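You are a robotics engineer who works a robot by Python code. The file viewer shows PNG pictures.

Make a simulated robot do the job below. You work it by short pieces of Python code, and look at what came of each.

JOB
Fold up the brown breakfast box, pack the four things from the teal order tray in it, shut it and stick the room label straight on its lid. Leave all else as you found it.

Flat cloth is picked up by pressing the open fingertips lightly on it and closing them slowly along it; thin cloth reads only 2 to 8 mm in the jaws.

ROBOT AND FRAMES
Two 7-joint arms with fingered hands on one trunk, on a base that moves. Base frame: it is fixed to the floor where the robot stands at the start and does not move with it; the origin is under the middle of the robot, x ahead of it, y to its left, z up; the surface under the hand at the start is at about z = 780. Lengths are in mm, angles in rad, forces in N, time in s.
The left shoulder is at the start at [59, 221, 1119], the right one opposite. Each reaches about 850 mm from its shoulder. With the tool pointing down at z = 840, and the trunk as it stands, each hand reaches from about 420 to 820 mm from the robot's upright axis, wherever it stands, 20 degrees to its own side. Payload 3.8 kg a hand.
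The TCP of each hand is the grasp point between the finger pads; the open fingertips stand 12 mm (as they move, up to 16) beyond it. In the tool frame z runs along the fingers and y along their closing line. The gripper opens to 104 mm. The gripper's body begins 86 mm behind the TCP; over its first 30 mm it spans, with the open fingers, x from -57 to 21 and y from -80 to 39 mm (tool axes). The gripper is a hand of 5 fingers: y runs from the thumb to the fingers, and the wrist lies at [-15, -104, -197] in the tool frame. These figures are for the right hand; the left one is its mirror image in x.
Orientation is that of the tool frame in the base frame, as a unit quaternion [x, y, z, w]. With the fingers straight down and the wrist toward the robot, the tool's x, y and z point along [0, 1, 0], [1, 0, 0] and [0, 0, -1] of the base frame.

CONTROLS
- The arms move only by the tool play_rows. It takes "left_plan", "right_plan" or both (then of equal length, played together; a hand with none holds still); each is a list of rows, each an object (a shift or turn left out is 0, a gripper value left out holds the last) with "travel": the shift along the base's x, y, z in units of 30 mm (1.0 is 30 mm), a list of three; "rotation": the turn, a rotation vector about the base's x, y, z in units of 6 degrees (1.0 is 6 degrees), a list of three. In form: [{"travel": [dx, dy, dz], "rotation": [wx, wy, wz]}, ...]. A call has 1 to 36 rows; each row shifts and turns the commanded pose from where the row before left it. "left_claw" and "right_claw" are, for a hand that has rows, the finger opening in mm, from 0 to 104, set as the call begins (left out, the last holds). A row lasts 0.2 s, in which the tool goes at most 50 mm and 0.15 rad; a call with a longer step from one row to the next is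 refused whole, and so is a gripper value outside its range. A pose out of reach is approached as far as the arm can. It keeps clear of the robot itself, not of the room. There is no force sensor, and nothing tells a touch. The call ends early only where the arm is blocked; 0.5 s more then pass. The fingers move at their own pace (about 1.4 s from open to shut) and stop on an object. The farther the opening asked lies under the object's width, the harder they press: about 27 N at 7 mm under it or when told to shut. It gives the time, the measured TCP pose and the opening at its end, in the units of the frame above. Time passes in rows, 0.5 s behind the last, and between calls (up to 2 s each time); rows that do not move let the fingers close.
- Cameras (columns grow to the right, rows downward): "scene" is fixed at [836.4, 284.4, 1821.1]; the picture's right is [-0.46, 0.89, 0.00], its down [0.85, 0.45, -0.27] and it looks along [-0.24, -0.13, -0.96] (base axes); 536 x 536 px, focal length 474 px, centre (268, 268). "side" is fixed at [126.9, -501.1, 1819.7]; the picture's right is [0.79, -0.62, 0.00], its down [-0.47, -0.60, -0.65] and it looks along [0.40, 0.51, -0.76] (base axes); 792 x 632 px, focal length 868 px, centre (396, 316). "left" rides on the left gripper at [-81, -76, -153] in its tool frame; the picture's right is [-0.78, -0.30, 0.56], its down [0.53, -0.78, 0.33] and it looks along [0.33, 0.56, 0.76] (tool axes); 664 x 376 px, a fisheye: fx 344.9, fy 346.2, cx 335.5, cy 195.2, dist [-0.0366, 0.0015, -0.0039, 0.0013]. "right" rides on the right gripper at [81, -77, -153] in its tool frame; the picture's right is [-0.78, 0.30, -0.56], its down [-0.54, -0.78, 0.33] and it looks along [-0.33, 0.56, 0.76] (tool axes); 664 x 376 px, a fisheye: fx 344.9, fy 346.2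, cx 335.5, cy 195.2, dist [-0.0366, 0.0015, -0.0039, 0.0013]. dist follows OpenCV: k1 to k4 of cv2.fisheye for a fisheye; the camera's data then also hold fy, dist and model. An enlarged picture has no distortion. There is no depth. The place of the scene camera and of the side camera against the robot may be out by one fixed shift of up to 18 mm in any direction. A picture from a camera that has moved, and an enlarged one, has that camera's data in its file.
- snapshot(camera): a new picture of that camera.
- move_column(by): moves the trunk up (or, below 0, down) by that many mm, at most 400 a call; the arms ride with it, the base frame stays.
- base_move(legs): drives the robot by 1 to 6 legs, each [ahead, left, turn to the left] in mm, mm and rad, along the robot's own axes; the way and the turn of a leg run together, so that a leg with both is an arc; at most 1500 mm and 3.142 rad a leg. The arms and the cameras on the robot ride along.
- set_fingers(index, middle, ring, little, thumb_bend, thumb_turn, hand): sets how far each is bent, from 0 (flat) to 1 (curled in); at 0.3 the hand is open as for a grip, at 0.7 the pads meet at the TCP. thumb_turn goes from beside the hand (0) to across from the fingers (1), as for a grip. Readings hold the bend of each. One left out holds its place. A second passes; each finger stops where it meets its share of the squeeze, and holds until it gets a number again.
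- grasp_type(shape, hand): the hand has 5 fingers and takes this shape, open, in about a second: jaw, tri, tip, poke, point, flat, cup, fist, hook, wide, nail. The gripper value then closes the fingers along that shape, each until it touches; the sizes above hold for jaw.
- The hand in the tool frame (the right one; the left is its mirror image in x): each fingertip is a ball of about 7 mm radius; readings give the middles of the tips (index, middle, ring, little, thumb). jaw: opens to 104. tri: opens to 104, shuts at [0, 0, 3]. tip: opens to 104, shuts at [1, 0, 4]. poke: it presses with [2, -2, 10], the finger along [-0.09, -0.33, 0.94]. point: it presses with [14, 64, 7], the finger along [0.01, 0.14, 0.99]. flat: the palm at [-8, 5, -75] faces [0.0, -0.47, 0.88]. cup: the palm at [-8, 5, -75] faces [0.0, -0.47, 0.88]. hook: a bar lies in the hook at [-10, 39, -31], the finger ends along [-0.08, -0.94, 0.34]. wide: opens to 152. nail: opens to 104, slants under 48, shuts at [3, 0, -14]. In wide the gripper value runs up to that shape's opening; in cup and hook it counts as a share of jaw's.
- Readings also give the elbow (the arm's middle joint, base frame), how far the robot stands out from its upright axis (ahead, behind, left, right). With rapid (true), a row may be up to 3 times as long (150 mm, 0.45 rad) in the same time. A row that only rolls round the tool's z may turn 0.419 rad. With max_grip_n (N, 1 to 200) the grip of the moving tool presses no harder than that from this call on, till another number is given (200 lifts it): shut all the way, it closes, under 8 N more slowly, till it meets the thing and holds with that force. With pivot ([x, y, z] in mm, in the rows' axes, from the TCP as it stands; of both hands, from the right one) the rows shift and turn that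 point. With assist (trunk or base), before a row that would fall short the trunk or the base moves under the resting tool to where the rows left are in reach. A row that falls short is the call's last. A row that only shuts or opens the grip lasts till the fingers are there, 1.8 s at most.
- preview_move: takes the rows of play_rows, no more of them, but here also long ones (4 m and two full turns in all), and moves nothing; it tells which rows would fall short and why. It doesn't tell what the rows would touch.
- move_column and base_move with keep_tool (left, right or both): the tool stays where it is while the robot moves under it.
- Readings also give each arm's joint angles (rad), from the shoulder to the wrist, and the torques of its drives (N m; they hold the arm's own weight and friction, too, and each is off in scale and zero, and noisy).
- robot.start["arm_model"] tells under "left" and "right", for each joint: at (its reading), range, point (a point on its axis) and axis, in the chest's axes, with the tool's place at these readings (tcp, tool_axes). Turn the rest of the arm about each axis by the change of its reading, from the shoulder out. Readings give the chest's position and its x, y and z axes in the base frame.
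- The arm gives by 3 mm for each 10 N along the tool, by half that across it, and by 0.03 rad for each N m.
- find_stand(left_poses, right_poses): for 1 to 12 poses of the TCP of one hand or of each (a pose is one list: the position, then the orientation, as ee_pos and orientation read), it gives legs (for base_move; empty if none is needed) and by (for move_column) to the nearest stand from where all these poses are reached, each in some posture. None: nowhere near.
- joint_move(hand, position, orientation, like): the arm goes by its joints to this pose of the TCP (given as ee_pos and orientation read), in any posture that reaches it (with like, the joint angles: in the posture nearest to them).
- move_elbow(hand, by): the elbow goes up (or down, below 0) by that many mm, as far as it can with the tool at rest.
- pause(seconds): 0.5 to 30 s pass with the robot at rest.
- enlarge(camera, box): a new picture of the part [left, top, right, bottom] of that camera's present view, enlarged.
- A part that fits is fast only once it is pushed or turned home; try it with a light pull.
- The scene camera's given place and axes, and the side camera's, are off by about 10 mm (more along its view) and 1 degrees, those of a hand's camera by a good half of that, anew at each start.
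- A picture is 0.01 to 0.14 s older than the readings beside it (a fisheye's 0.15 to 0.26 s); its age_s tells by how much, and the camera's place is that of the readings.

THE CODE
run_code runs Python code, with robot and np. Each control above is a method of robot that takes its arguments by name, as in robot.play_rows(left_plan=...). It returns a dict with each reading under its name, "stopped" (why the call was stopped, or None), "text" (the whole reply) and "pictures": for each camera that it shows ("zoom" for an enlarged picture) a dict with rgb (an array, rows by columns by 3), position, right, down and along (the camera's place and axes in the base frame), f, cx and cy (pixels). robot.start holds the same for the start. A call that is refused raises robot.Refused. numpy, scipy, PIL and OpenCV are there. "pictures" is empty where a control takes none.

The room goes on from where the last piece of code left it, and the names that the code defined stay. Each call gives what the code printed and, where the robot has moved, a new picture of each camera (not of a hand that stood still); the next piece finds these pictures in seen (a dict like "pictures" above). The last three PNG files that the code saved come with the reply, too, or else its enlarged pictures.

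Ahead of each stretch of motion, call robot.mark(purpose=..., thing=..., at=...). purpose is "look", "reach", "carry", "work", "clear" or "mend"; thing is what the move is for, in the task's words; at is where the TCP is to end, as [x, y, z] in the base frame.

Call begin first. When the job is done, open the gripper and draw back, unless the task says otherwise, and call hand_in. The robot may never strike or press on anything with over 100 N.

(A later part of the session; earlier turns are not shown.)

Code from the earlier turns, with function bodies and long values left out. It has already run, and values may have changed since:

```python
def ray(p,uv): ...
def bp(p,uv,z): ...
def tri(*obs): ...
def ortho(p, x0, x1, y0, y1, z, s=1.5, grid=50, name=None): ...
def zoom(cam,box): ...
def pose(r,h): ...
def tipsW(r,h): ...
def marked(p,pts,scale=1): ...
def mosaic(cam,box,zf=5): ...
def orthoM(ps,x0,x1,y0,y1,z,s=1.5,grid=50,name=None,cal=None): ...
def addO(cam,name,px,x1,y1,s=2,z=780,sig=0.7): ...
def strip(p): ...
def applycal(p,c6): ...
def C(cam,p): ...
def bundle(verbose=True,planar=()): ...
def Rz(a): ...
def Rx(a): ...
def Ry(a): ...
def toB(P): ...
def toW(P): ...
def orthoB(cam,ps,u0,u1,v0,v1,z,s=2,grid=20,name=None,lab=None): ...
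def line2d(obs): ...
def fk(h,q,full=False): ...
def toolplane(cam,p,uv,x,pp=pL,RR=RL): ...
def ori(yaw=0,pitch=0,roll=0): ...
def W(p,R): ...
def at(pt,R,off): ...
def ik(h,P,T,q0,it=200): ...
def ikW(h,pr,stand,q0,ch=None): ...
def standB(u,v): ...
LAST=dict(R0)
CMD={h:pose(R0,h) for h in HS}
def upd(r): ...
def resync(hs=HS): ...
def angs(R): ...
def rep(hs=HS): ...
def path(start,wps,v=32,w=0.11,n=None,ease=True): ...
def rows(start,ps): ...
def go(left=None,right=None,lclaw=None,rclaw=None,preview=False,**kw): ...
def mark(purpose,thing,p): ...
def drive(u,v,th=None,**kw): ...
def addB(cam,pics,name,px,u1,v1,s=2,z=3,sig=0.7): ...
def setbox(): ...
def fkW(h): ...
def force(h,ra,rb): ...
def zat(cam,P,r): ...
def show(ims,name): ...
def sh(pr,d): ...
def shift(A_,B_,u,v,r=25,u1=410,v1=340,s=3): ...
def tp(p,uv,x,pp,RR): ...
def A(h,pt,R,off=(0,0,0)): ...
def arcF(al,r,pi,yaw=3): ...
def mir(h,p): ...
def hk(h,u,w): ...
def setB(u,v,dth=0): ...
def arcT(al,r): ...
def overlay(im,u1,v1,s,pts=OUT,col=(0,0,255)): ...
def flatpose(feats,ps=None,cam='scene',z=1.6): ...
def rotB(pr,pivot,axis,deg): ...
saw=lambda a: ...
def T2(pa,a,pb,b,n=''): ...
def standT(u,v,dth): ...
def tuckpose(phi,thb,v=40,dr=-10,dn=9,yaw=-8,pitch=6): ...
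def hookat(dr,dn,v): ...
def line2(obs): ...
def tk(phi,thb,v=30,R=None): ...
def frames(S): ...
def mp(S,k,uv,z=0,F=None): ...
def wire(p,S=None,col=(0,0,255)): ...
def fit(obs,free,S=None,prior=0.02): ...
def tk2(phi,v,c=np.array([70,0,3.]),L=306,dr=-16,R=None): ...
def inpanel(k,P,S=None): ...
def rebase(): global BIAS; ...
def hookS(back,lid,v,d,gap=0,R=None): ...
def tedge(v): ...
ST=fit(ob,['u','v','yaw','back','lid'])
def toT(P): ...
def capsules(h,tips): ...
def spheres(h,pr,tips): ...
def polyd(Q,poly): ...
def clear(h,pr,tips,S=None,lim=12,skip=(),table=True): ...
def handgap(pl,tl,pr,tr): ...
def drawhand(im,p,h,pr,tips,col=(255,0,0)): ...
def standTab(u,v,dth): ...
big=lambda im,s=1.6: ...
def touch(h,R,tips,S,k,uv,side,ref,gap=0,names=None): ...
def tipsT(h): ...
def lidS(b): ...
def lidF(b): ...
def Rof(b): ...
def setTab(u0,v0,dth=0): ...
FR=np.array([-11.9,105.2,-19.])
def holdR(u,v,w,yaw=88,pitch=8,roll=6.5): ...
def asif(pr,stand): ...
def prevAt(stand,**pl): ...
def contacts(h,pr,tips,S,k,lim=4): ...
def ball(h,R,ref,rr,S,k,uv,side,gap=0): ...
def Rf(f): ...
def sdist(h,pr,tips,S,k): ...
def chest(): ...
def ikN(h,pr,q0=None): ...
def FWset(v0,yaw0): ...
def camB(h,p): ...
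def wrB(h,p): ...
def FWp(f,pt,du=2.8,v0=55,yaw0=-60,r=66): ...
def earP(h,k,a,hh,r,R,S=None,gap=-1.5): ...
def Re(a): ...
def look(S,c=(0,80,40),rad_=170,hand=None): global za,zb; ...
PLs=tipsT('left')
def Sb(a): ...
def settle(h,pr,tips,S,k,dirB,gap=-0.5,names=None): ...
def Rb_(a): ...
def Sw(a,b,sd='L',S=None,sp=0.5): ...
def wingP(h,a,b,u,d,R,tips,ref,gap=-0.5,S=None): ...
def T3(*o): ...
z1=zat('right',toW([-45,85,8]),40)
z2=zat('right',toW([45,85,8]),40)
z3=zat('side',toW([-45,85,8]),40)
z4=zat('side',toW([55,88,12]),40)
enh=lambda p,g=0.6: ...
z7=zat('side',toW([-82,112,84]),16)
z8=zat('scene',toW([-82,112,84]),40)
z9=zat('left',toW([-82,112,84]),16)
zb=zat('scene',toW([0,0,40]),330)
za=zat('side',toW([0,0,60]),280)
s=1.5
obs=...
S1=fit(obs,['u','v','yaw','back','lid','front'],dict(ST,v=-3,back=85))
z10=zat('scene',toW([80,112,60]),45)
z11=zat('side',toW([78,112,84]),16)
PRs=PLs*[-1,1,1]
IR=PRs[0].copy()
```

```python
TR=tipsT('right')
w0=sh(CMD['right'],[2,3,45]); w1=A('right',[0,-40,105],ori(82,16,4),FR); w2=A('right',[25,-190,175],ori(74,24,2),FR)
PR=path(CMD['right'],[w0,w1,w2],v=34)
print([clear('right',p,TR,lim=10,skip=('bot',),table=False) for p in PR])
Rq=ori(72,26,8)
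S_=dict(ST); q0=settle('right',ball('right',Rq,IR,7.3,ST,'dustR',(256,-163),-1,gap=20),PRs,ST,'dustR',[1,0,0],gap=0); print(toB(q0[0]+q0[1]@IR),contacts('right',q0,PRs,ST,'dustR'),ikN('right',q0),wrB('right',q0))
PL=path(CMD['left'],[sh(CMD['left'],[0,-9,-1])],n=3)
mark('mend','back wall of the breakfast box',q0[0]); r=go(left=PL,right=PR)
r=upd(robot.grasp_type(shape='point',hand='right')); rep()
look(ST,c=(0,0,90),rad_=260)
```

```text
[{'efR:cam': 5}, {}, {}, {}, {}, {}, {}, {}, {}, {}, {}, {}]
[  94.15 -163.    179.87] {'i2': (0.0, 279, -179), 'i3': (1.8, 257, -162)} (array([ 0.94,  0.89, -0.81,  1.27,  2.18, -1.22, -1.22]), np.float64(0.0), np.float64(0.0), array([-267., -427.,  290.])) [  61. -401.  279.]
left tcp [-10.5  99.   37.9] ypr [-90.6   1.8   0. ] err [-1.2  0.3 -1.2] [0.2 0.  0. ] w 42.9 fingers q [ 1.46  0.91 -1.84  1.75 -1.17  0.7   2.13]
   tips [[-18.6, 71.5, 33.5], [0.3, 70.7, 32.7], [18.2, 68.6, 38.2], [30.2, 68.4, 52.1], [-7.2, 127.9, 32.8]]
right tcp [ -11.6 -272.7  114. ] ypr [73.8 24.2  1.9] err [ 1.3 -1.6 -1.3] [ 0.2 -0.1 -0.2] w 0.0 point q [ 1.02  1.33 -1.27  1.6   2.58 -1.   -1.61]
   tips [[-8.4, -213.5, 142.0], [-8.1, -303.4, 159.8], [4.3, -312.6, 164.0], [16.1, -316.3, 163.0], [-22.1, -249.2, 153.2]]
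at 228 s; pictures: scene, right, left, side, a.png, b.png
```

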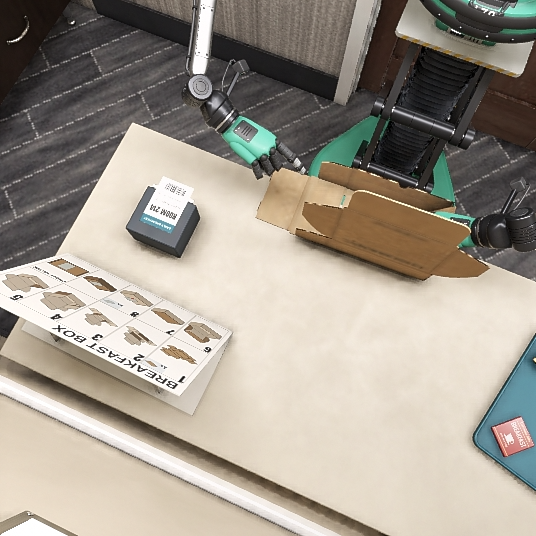

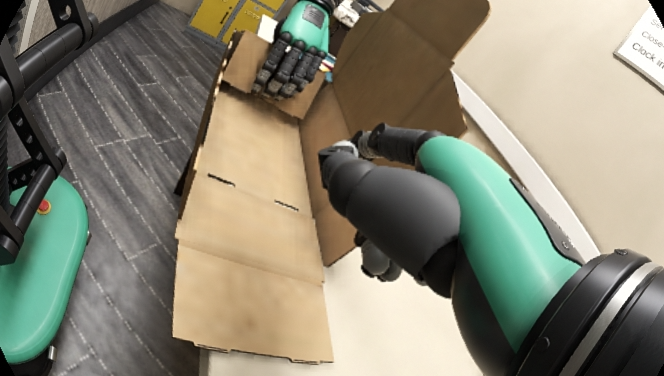

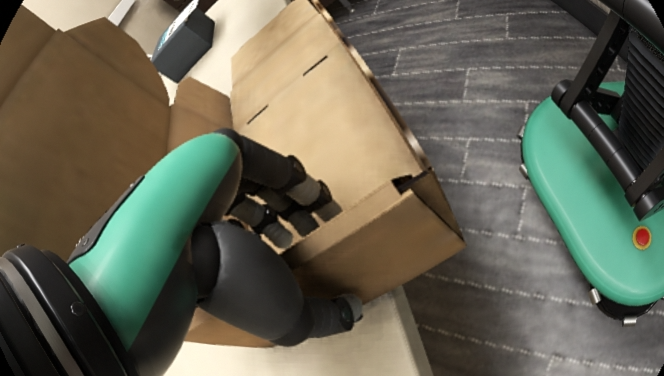

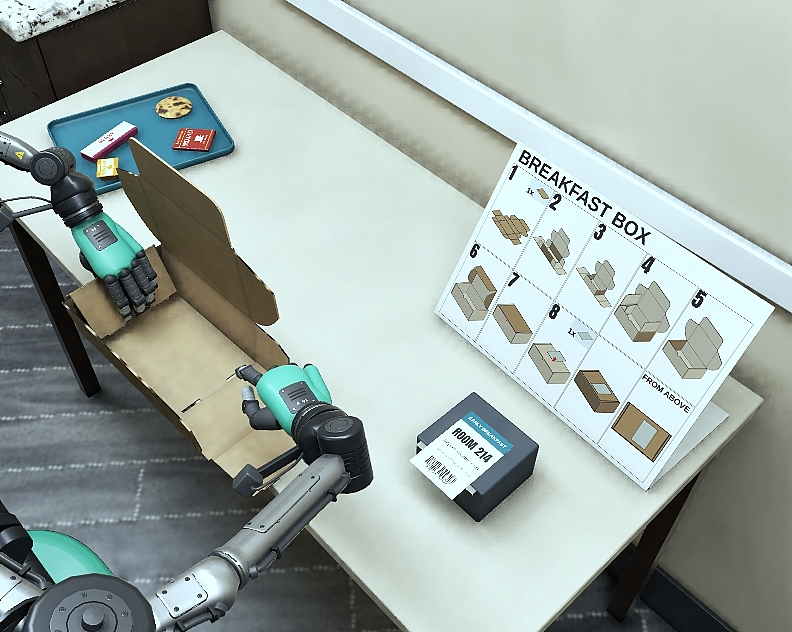

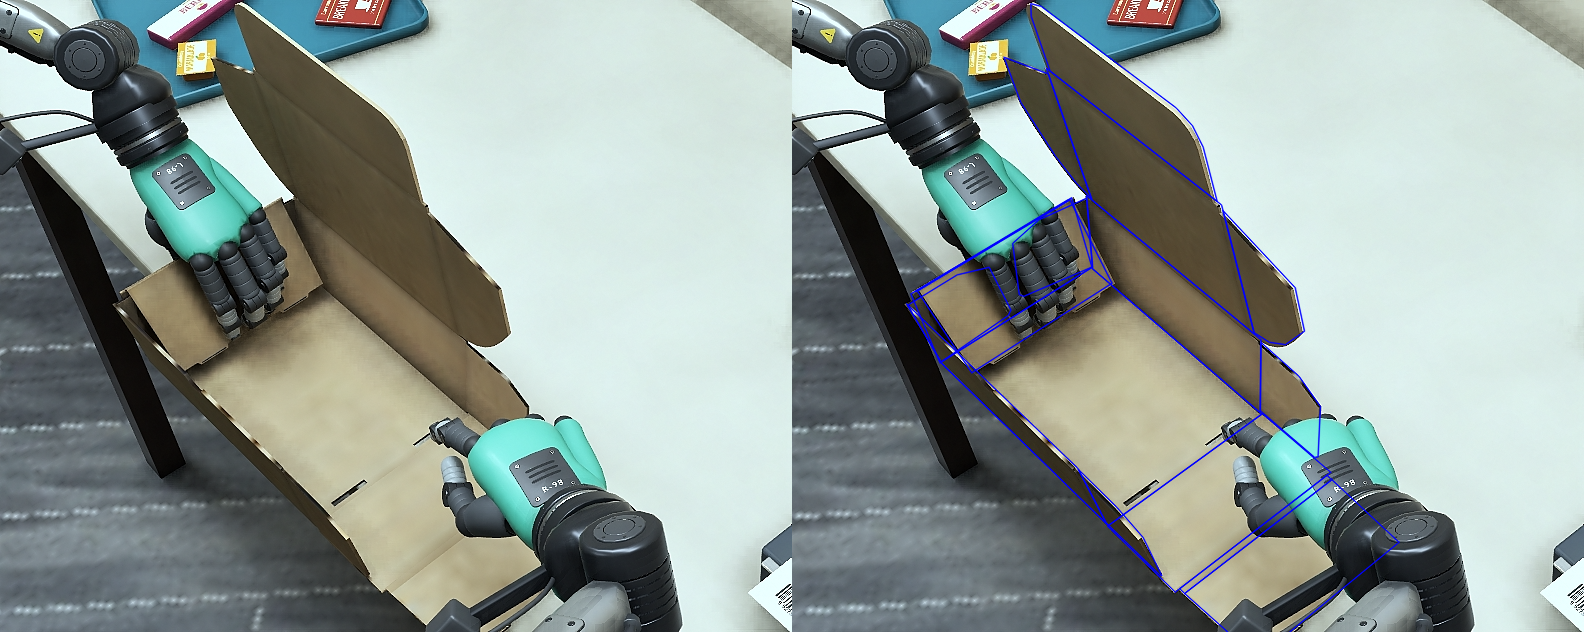

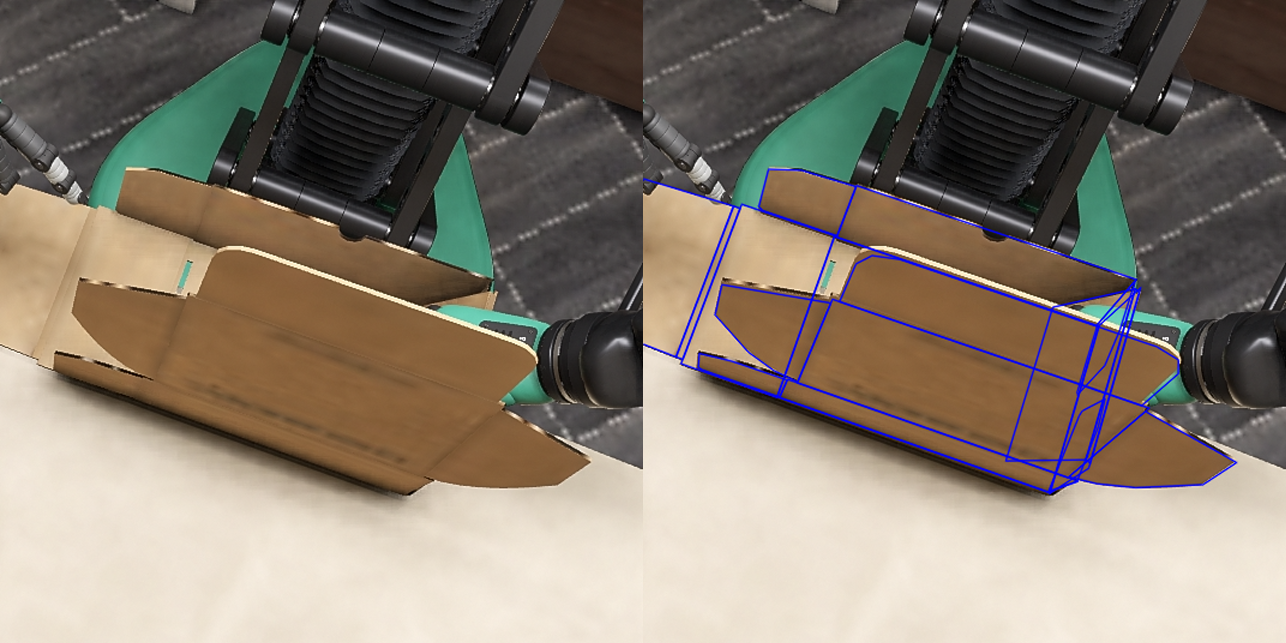

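```python
ST.update(lid=12.8,inL=96)
q0=settle('right',ball('right',Rq,IR,7.3,ST,'dustR',(250,-163),-1,gap=20),PRs,ST,'dustR',[1,0,0],gap=0)
pre=sh(q0,[9,-2,0]); w1=sh(q0,[-35,-46,-5]); w2=sh(q0,[10,-38,0])
PA=path(CMD['right'],[w1,w2,pre],v=32); print([clear('right',p,PRs,lim=8) for p in PA])
q1=sh(q0,[-36,0,-3])
r=robot.preview_move(right_plan=rows(CMD['right'],PA+[q0,q1])); print(r['text'][:80])
r=go(right=PA+path(pre,[q1],v=12)); rep()
look(dict(ST,back=91,lid=14),c=(0,0,90),rad_=260)
z11=zat('side',toW([74,112,84]),20); z7=zat('side',toW([-82,112,84]),20); show([enh(z7),enh(z11)],'c.png')
```

```text
[{}, {}, {}, {}, {}, {}, {}]
every row is in reach
right fingertips at the last pose, as now bent (base frame
left tcp [-10.2  99.1  37.7] ypr [-90.6   1.8   0. ] err [-0.8  0.5 -1.4] [0.2 0.  0. ] w 39.7 fingers q [ 1.47  0.91 -1.84  1.76 -1.17  0.7   2.13]
   tips [[-18.0, 72.7, 32.0], [0.5, 71.1, 34.1], [18.5, 68.8, 38.0], [30.5, 68.6, 51.9], [-7.4, 127.8, 33.3]]
right tcp [  48.8 -219.5  140.7] ypr [71.8 25.9  8.1] err [ 0.4  0.3 -1.3] [-0.1  0.1 -0.2] w 0.0 point q [ 1.17  1.12 -1.31  1.45  2.53 -1.   -1.37]
   tips [[56.7, -162.7, 170.1], [55.2, -254.2, 187.1], [68.4, -263.0, 188.8], [78.6, -270.2, 190.6], [40.9, -200.6, 180.3]]
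at 231 s; pictures: scene, right, side, a.png, b.png, c.png
```

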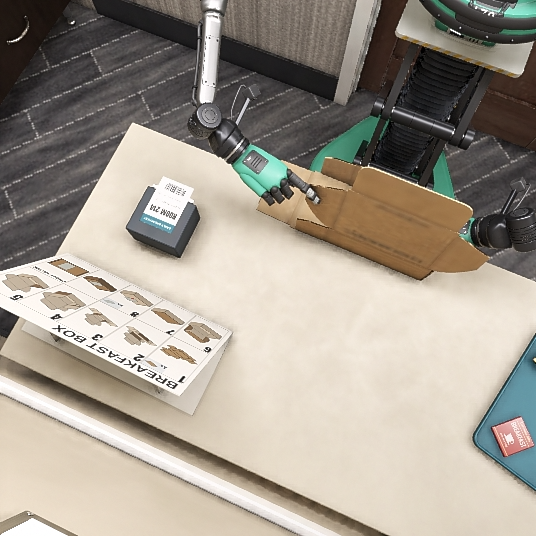

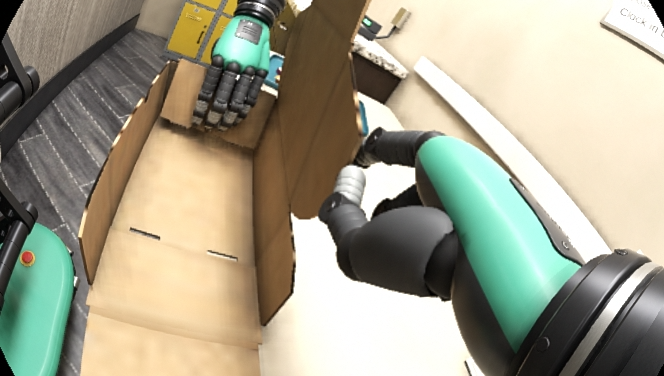

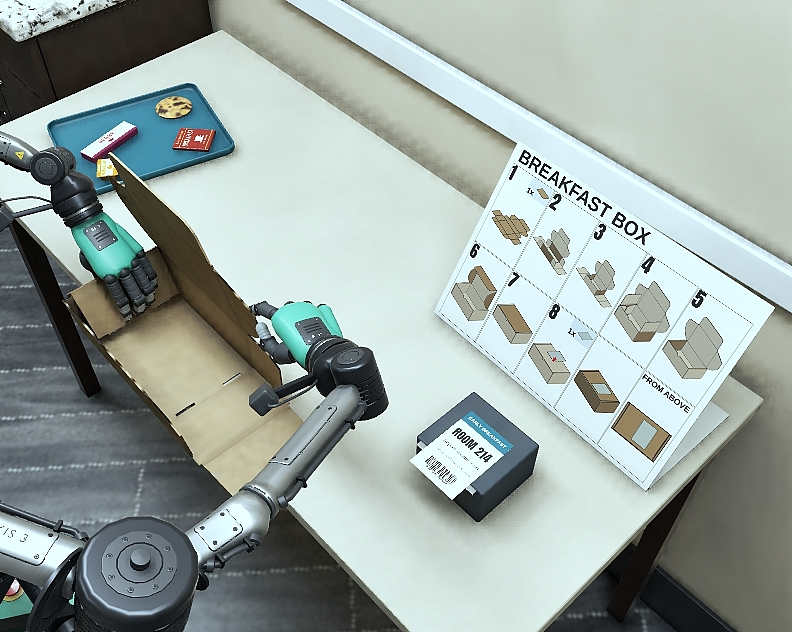

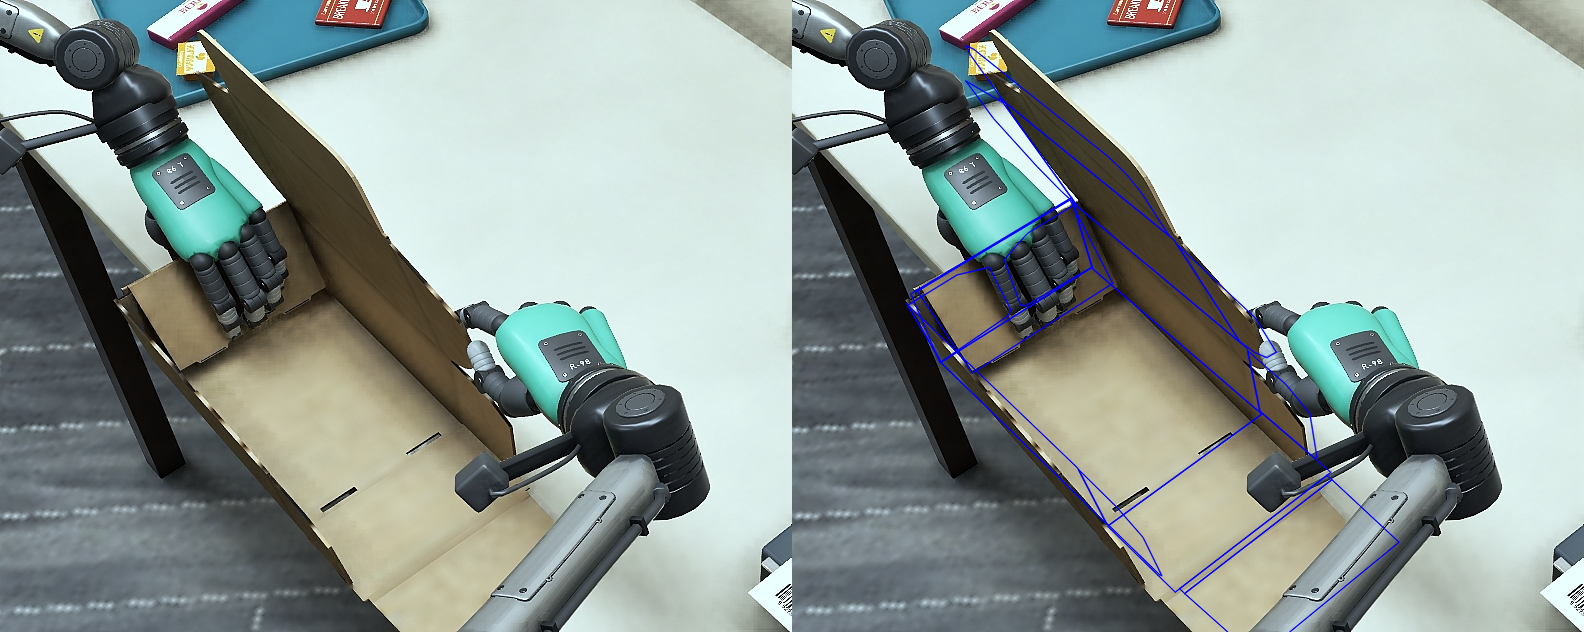

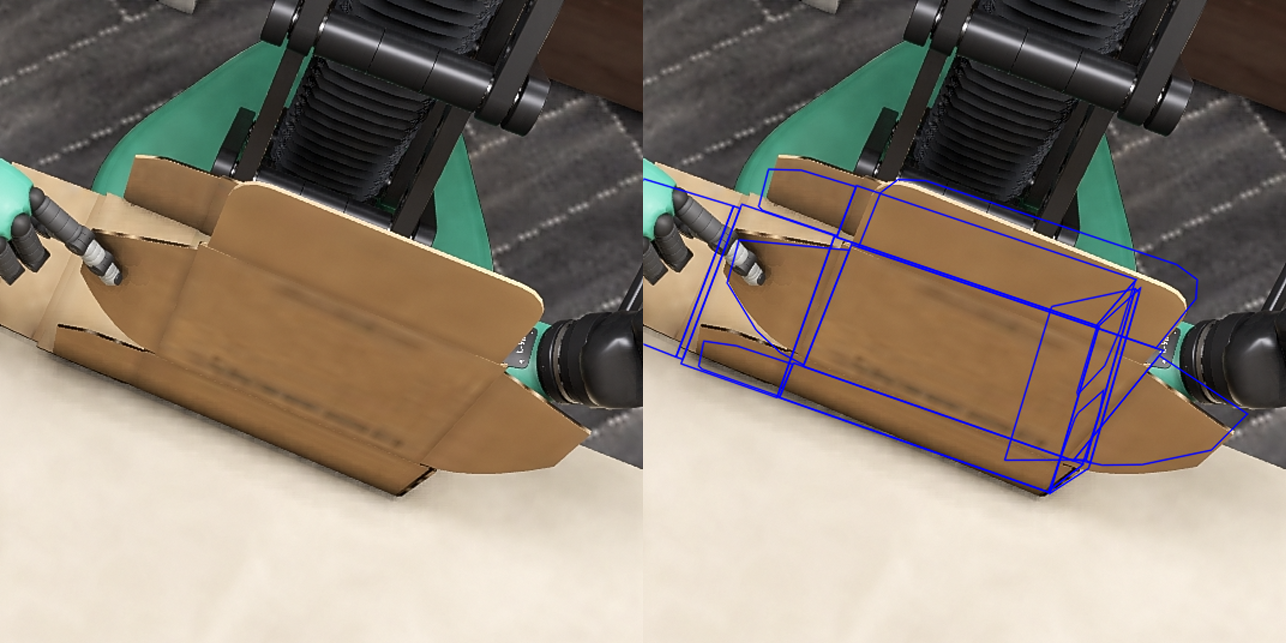

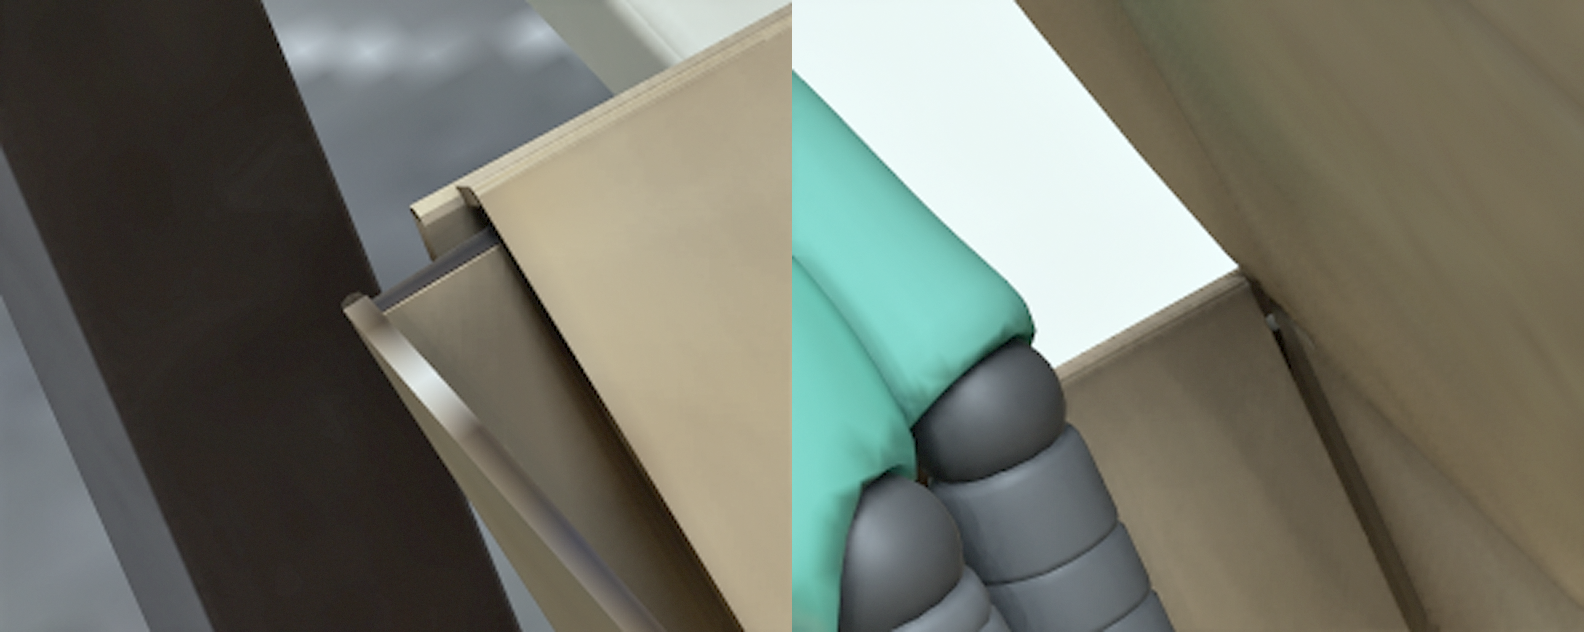

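```python
s=1.2
obs=[(za,(115,301),'front',(-159.8,116)),(za,(202,75),'dustL',(278,182)),(za,(387,237),'lid',(311,-108)),(za,(366,600),'sideR',(-78.2,-203)),(za,(512,427),'ebR',(142,-188)),
(zb,(135/s,155/s),'efR',(-142,-188)),(zb,(58/s,325/s),'ebR',(142,-188)),(zb,(588/s,433/s),'dustL',(278,182)),(zb,(435/s,469/s),'back',(161,116)),(zb,(108/s,194/s),'sideR',(-78.2,-203)),(zb,(38/s,348/s),'sideR',(78.2,-203)),(zb,(506/s,365/s),'lid',(311,108))]
S1=fit(obs,['u','v','yaw','back','lid','front'],dict(ST,back=90,yaw=-2.5)); ST.update(S1); rebase(); print(tedge(np.array([-280,0,280])))
Rf_=ori(52,16,0); LP=pose(LAST,'left'); TL=tipsT('left')
f0=settle('right',ball('right',Rf_,IR,7.3,ST,'front',(-77.5-60,25),-1,gap=20),PRs,ST,'front',[-1,0,0],gap=0); print(contacts('right',f0,PRs,ST,'front'),clear('right',f0,PRs,lim=15),handgap(LP,TL,f0,PRs))
pre=sh(f0,[-10,-3,2]); w1=sh(CMD['right'],[6,-42,0]); w2=A('right',[-40,-195,160],ori(66,22,4),IR); w3=A('right',[-112,-70,105],Rf_,IR)
PA=path(CMD['right'],[w1,w2,w3,pre],v=36); print([clear('right',p,PRs,dict(ST,back=88),lim=8) for p in PA])
f1=sh(f0,[9,0,0])
r=robot.preview_move(right_plan=rows(CMD['right'],PA+[f0,f1])); print(r['text'][:300])
```

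```text
{'u': -0.6, 'v': -1.9, 'yaw': -3.4, 'back': 91.0, 'lid': 10.2, 'front': 81.4} err [0.6 5.6 1.1 0.7 1.  0.2 0.3 1.9 4.3 2.1 2.1 2. ]
[-22.11 -24.68 -27.25]
{'l1': (0.0, -162, -61), 'l2': (1.0, -162, -61)} {'front:l1': 0, 'front:l2': 1, 'front:r1': 6, 'front:r2': 8, 'front:i2': 9, 'front:i3': 9} (74, 'i1', 'i3')
[{'dustR:i3': -7, 'dustR:i2': -6, 'dustR:i1': -2}, {'dustR:i3': -3, 'dustR:i2': 3}, {}, {}, {}, {}, {}, {}, {}, {}, {}, {}, {}, {}, {}, {}]
every row is in reach
right fingertips at the last pose, as now bent (base frame): [[300.0, 362.0, 835.0], [273.0, 280.0, 870.0], [284.0, 269.0, 874.0], [292.0, 260.0, 879.0], [275.0, 333.0, 852.0]]
at 231 s; pictures: scene, side
```

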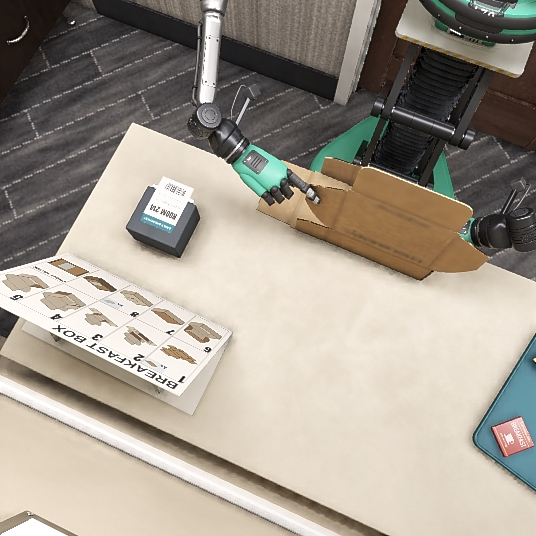

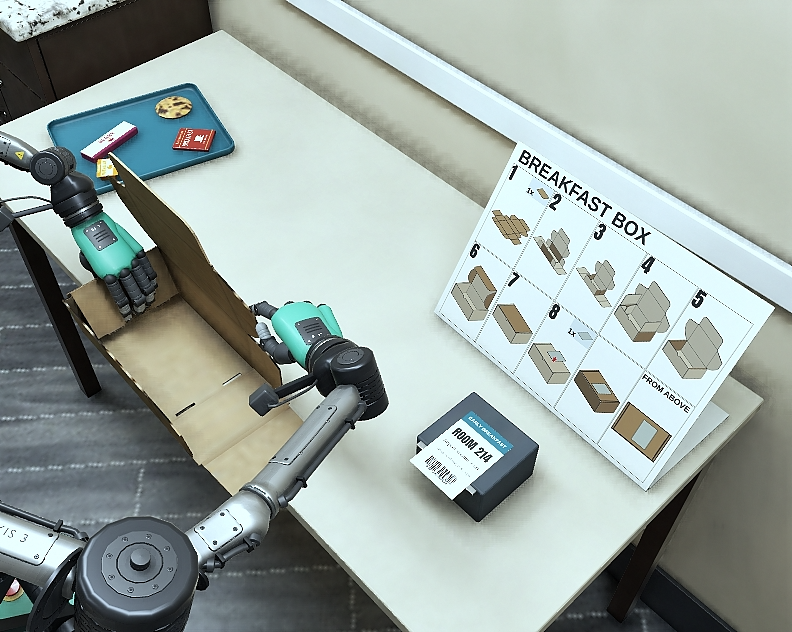

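```python
Rf_=ori(40,26,-8)
f0=settle('right',ball('right',Rf_,IR,7.3,ST,'front',(-77.5-58,30),-1,gap=20),PRs,ST,'front',[-1,0,0],gap=0); print(contacts('right',f0,PRs,ST,'front',10),handgap(LP,TL,f0,PRs),wrB('right',f0),camB('right',f0))
pre=sh(f0,[-10,-3,2]); w0=sh(CMD['right'],[11,-10,0]); w1=sh(CMD['right'],[8,-44,0]); w2=A('right',[-40,-195,160],ori(64,24,2),IR); w3=A('right',[-118,-60,100],Rf_,IR)
PA=path(CMD['right'],[w0,w1,w2,w3,pre],v=36); print([clear('right',p,PRs,dict(ST,back=88),lim=8) for p in PA])
f1=sh(f0,[10.5,0,0])
r=robot.preview_move(right_plan=rows(CMD['right'],PA+[f0,f1])); print(r['text'][:300])
if r['text'].startswith('every'):
    mark('mend','front wall of the breakfast box',f1[0]); r=go(right=PA+path(pre,[f1],v=8)); rep()
    look(dict(ST,back=88,front=91),c=(0,0,90),rad_=260)
    z11=zat('side',toW([74,112,84]),20); z7=zat('side',toW([-78,112,84]),20); show([enh(z7),enh(z11)],'c.png')
```

```text
{'i3': (0.0, -132, 30), 'i2': (4.1, -146, 26)} (64, 'i1', 'i3') [-266. -132.  161.] [-304.  -38.  126.]
[{'dustR:i3': -4, 'dustR:i2': -3, 'dustR:i1': -2}, {'dustR:i2': 2, 'dustR:i3': 2}, {}, {}, {}, {}, {}, {}, {}, {}, {}, {}, {}, {}, {}, {}, {}]
right hand would fall short: row 11, 12 (row 11: joint 4 at its end (1 is at the shoulder); short by 24.0 mm and 0.052 rad; another posture of the arm reaches the last pose; with assist the robot looks for a place from which the rows are in reach)
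right fingertips at the last pose, as now bent (base
at 231 s; pictures: scene, side
```

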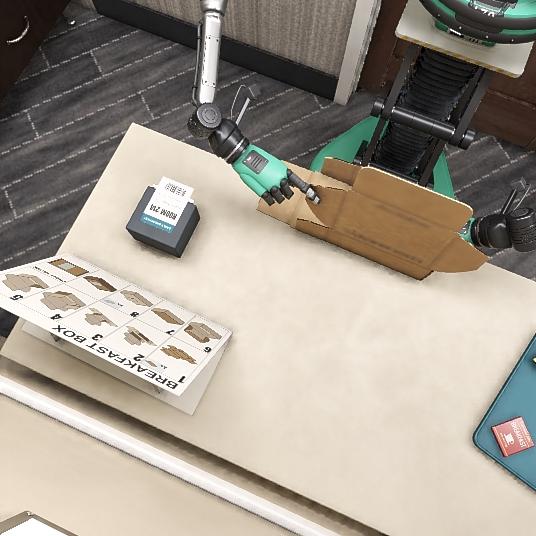

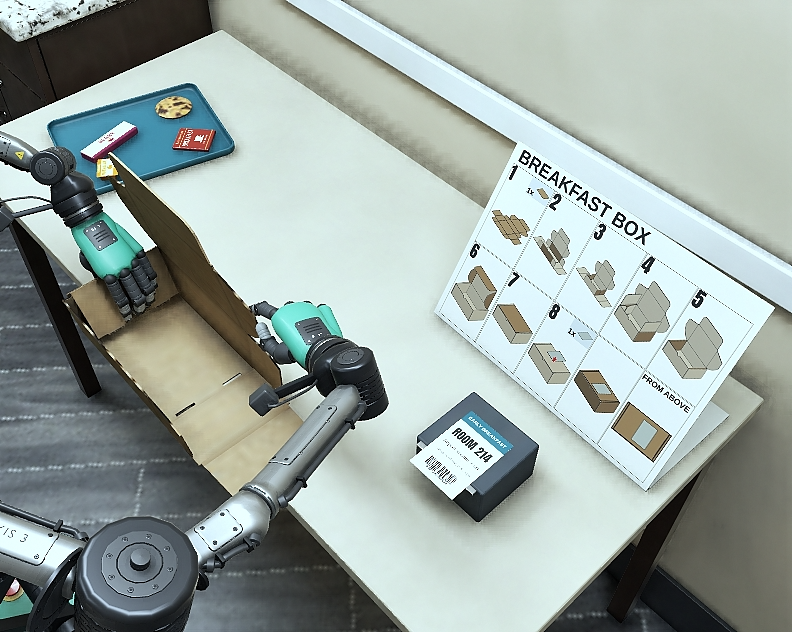

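```python
Rf_=ori(50,10,-10)
f0=settle('right',ball('right',Rf_,IR,7.3,ST,'front',(-77.5-64,35),-1,gap=20),PRs,ST,'front',[-1,0,0],gap=0); print(contacts('right',f0,PRs,ST,'front',10),handgap(LP,TL,f0,PRs),wrB('right',f0),camB('right',f0))
pre=sh(f0,[-9,-3,2]); w2=A('right',[-35,-190,150],ori(68,24,2),IR); w3=A('right',[-106,-40,100],ori(58,16,-8),IR)
PA=path(CMD['right'],[w0,w1,w2,w3,pre],v=36); print([clear('right',p,PRs,dict(ST,back=88),lim=8) for p in PA])
f1=sh(f0,[11.5,0,0])
r=robot.preview_move(right_plan=rows(CMD['right'],PA+[f0,f1])); print(r['text'][:300])
if r['text'].startswith('every'):
    mark('mend','front wall of the breakfast box',f1[0]); r=go(right=PA+path(pre,[f1],v=8)); rep()
    look(dict(ST,back=88,front=91),c=(0,0,90),rad_=260)
    z11=zat('side',toW([74,112,84]),20); z7=zat('side',toW([-78,112,84]),20); show([enh(z7),enh(z11)],'c.png')
```

```text
{'i3': (0.0, -138, 35), 'i2': (1.1, -153, 33), 'r1': (8.1, -174, -30), 'r2': (9.1, -174, -30)} (61, 'i1', 'i3') [-223. -117.  227.] [-280.  -37.  181.]
[{'dustR:i3': -4, 'dustR:i2': -3, 'dustR:i1': -2}, {'dustR:i2': 2, 'dustR:i3': 2}, {}, {}, {}, {}, {}, {}, {}, {}, {}, {}, {}, {}, {}, {}]
every row is in reach
right fingertips at the last pose, as now bent (base frame): [[310.0, 373.0, 839.0], [277.0, 300.0, 886.0], [286.0, 289.0, 893.0], [294.0, 281.0, 900.0], [283.0, 348.0, 859.0]]
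left tcp [-15.9 100.3  37.8] ypr [-87.2   1.8   0. ] err [-1.2  0.5 -1.3] [0.2 0.  0. ] w 41.1 fingers q [ 1.47  0.91 -1.84  1.75 -1.17  0.7   2.13]
   tips [[-24.6, 71.2, 31.5], [-2.1, 71.4, 32.8], [14.5, 71.8, 38.1], [26.5, 72.3, 52.0], [-12.3, 126.7, 34.2]]
right tcp [-111.4  -22.2   49.4] ypr [50.1 10.  -9.8] err [ 0.2 -0.1 -2. ] [0.1 0.2 0.1] w 0.0 point q [ 0.52  0.87 -1.2   2.37  0.15 -0.99  0.53]
   tips [[-84.0, 35.4, 58.0], [-121.5, -35.4, 105.3], [-112.8, -46.5, 112.6], [-106.3, -55.4, 118.8], [-113.7, 12.4, 77.4]]
at 237 s; pictures: scene, right, side, a.png, b.png, c.png
```

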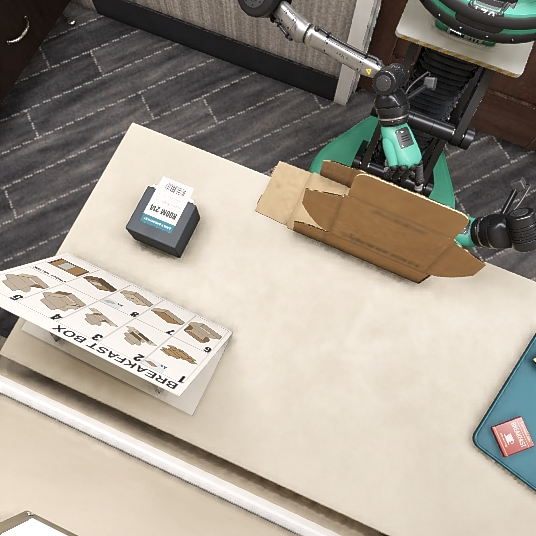

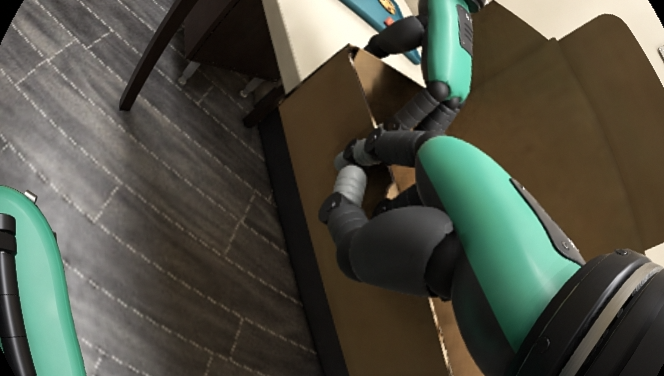

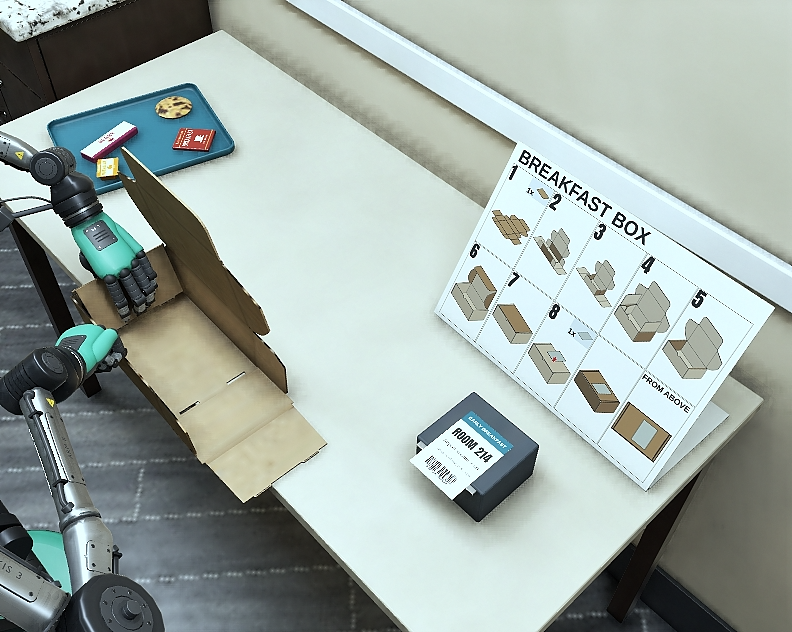

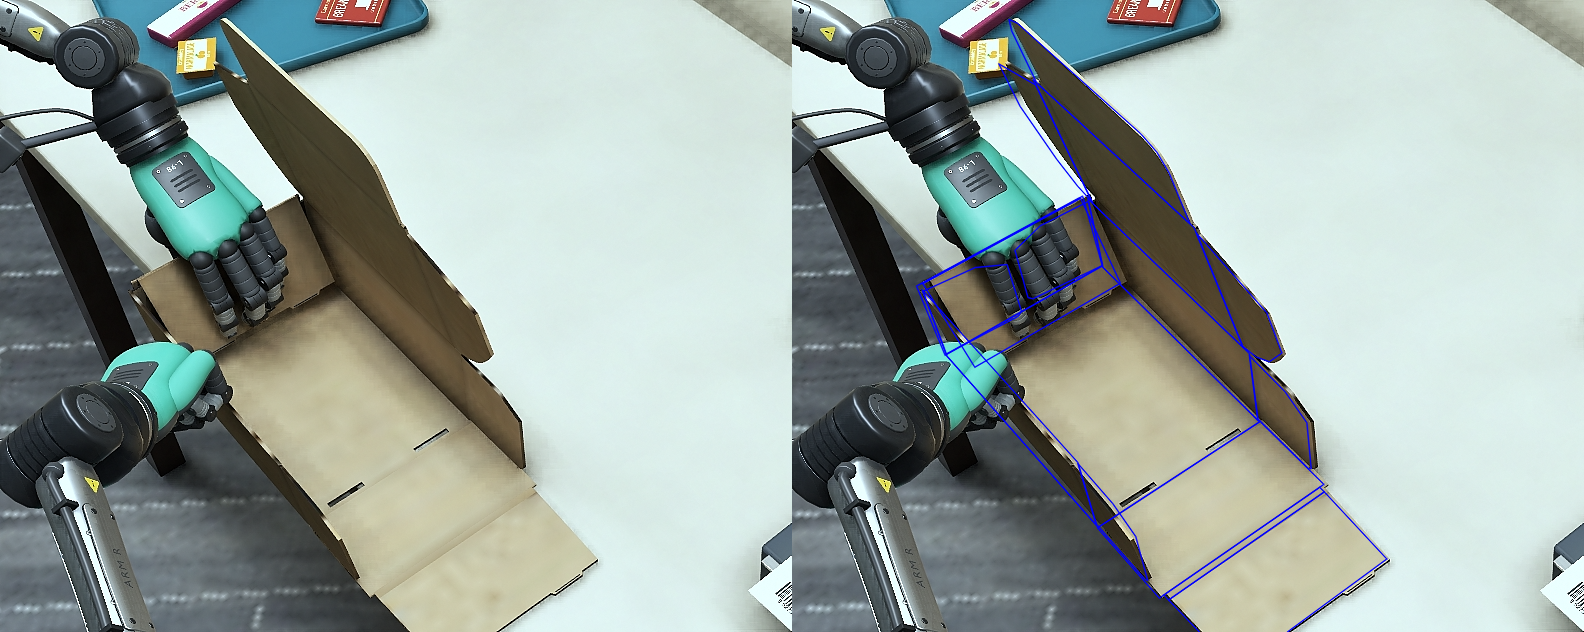

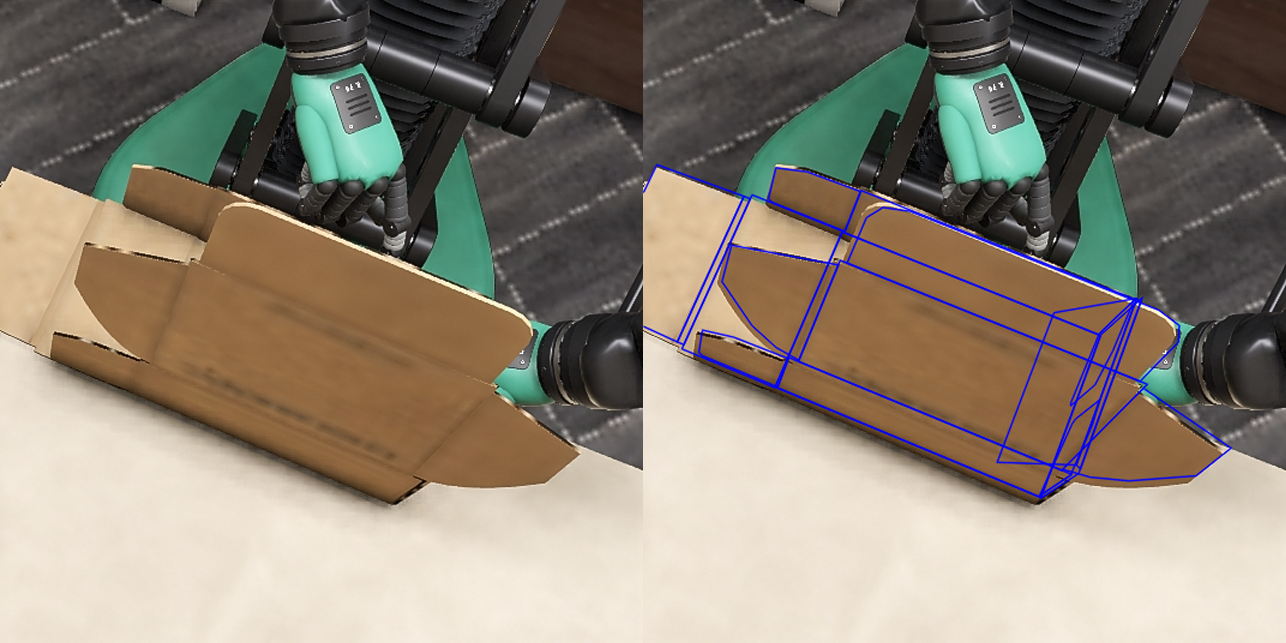

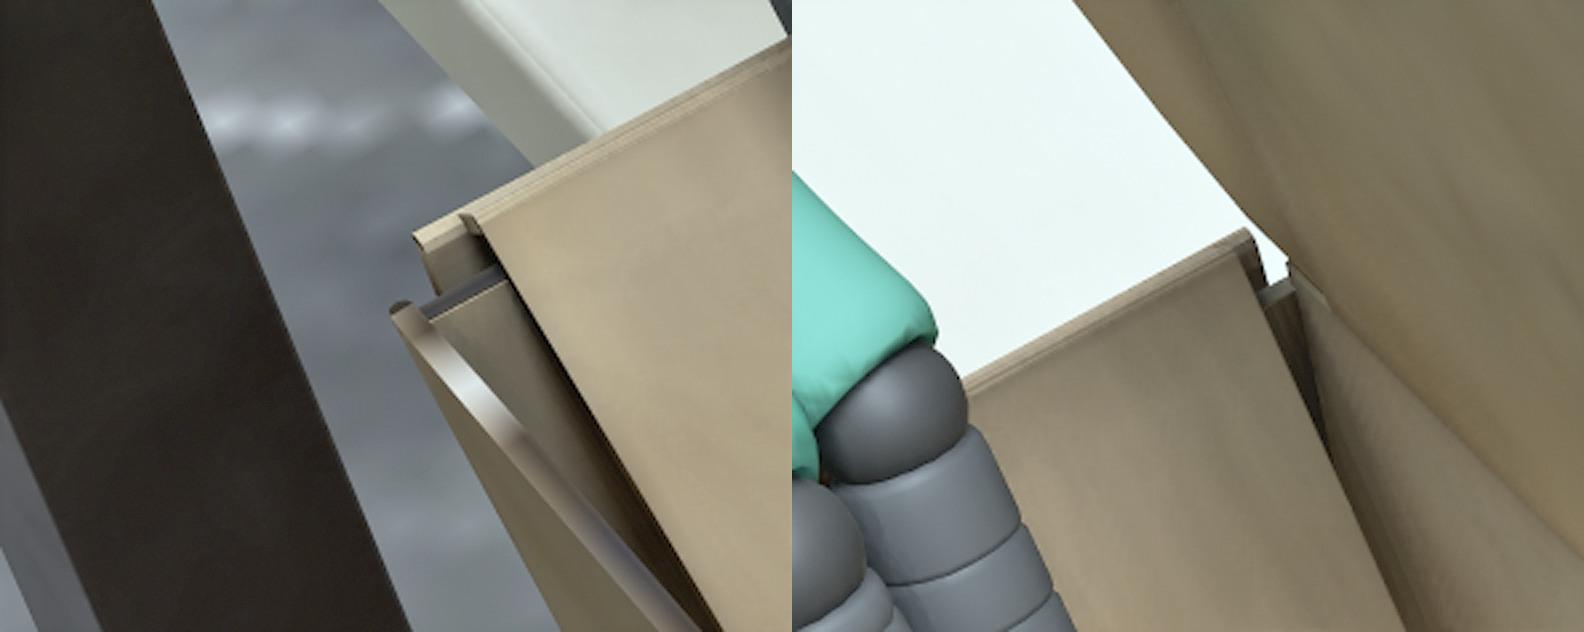

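```python
mark('work','left inner flap of the breakfast box',pose(LAST,'left')[0])
r=upd(robot.set_fingers(index=0.85,middle=0.85,ring=0.85,little=0.85,hand='left')); print(LAST['left_fingertips'],LAST['left_bend']); rep()
za=zat('side',toW([4,100,35]),100); z11=zat('side',toW([80,112,84]),20); z7=zat('side',toW([-74,112,84]),20); show([enh(za)],'a.png'); show([enh(z7),enh(z11)],'c.png')
```

```text
[[-5.4, -9.2, -7.5], [10.8, -9.8, -14.0], [25.2, -9.2, -16.3], [35.4, -8.0, -24.5], [5.6, -31.3, 3.6]] [0.77, 0.79, 0.79, 0.79, 0.55, 1.0]
left tcp [-15.9 100.4  37.4] ypr [-87.4   1.7  -0.2] err [-1.2  0.6 -1.7] [ 0.3  0.2 -0.2] w 10.5 fingers q [ 1.47  0.91 -1.84  1.75 -1.17  0.7   2.13]
   tips [[-21.7, 109.6, 44.6], [-5.5, 111.1, 51.1], [8.9, 111.2, 53.3], [19.2, 110.7, 61.5], [-11.7, 131.8, 32.8]]
right tcp [-111.3  -22.3   48.9] ypr [ 49.9   9.9 -10. ] err [ 0.3 -0.2 -2.5] [-0.   0.1 -0.1] w 0.0 point q [ 0.52  0.87 -1.2   2.37  0.15 -0.99  0.53]
   tips [[-83.7, 35.2, 57.4], [-121.5, -35.4, 104.8], [-112.9, -46.5, 112.2], [-106.4, -55.4, 118.4], [-113.5, 12.3, 76.8]]
at 238 s; pictures: scene, left, side, a.png, c.png
```

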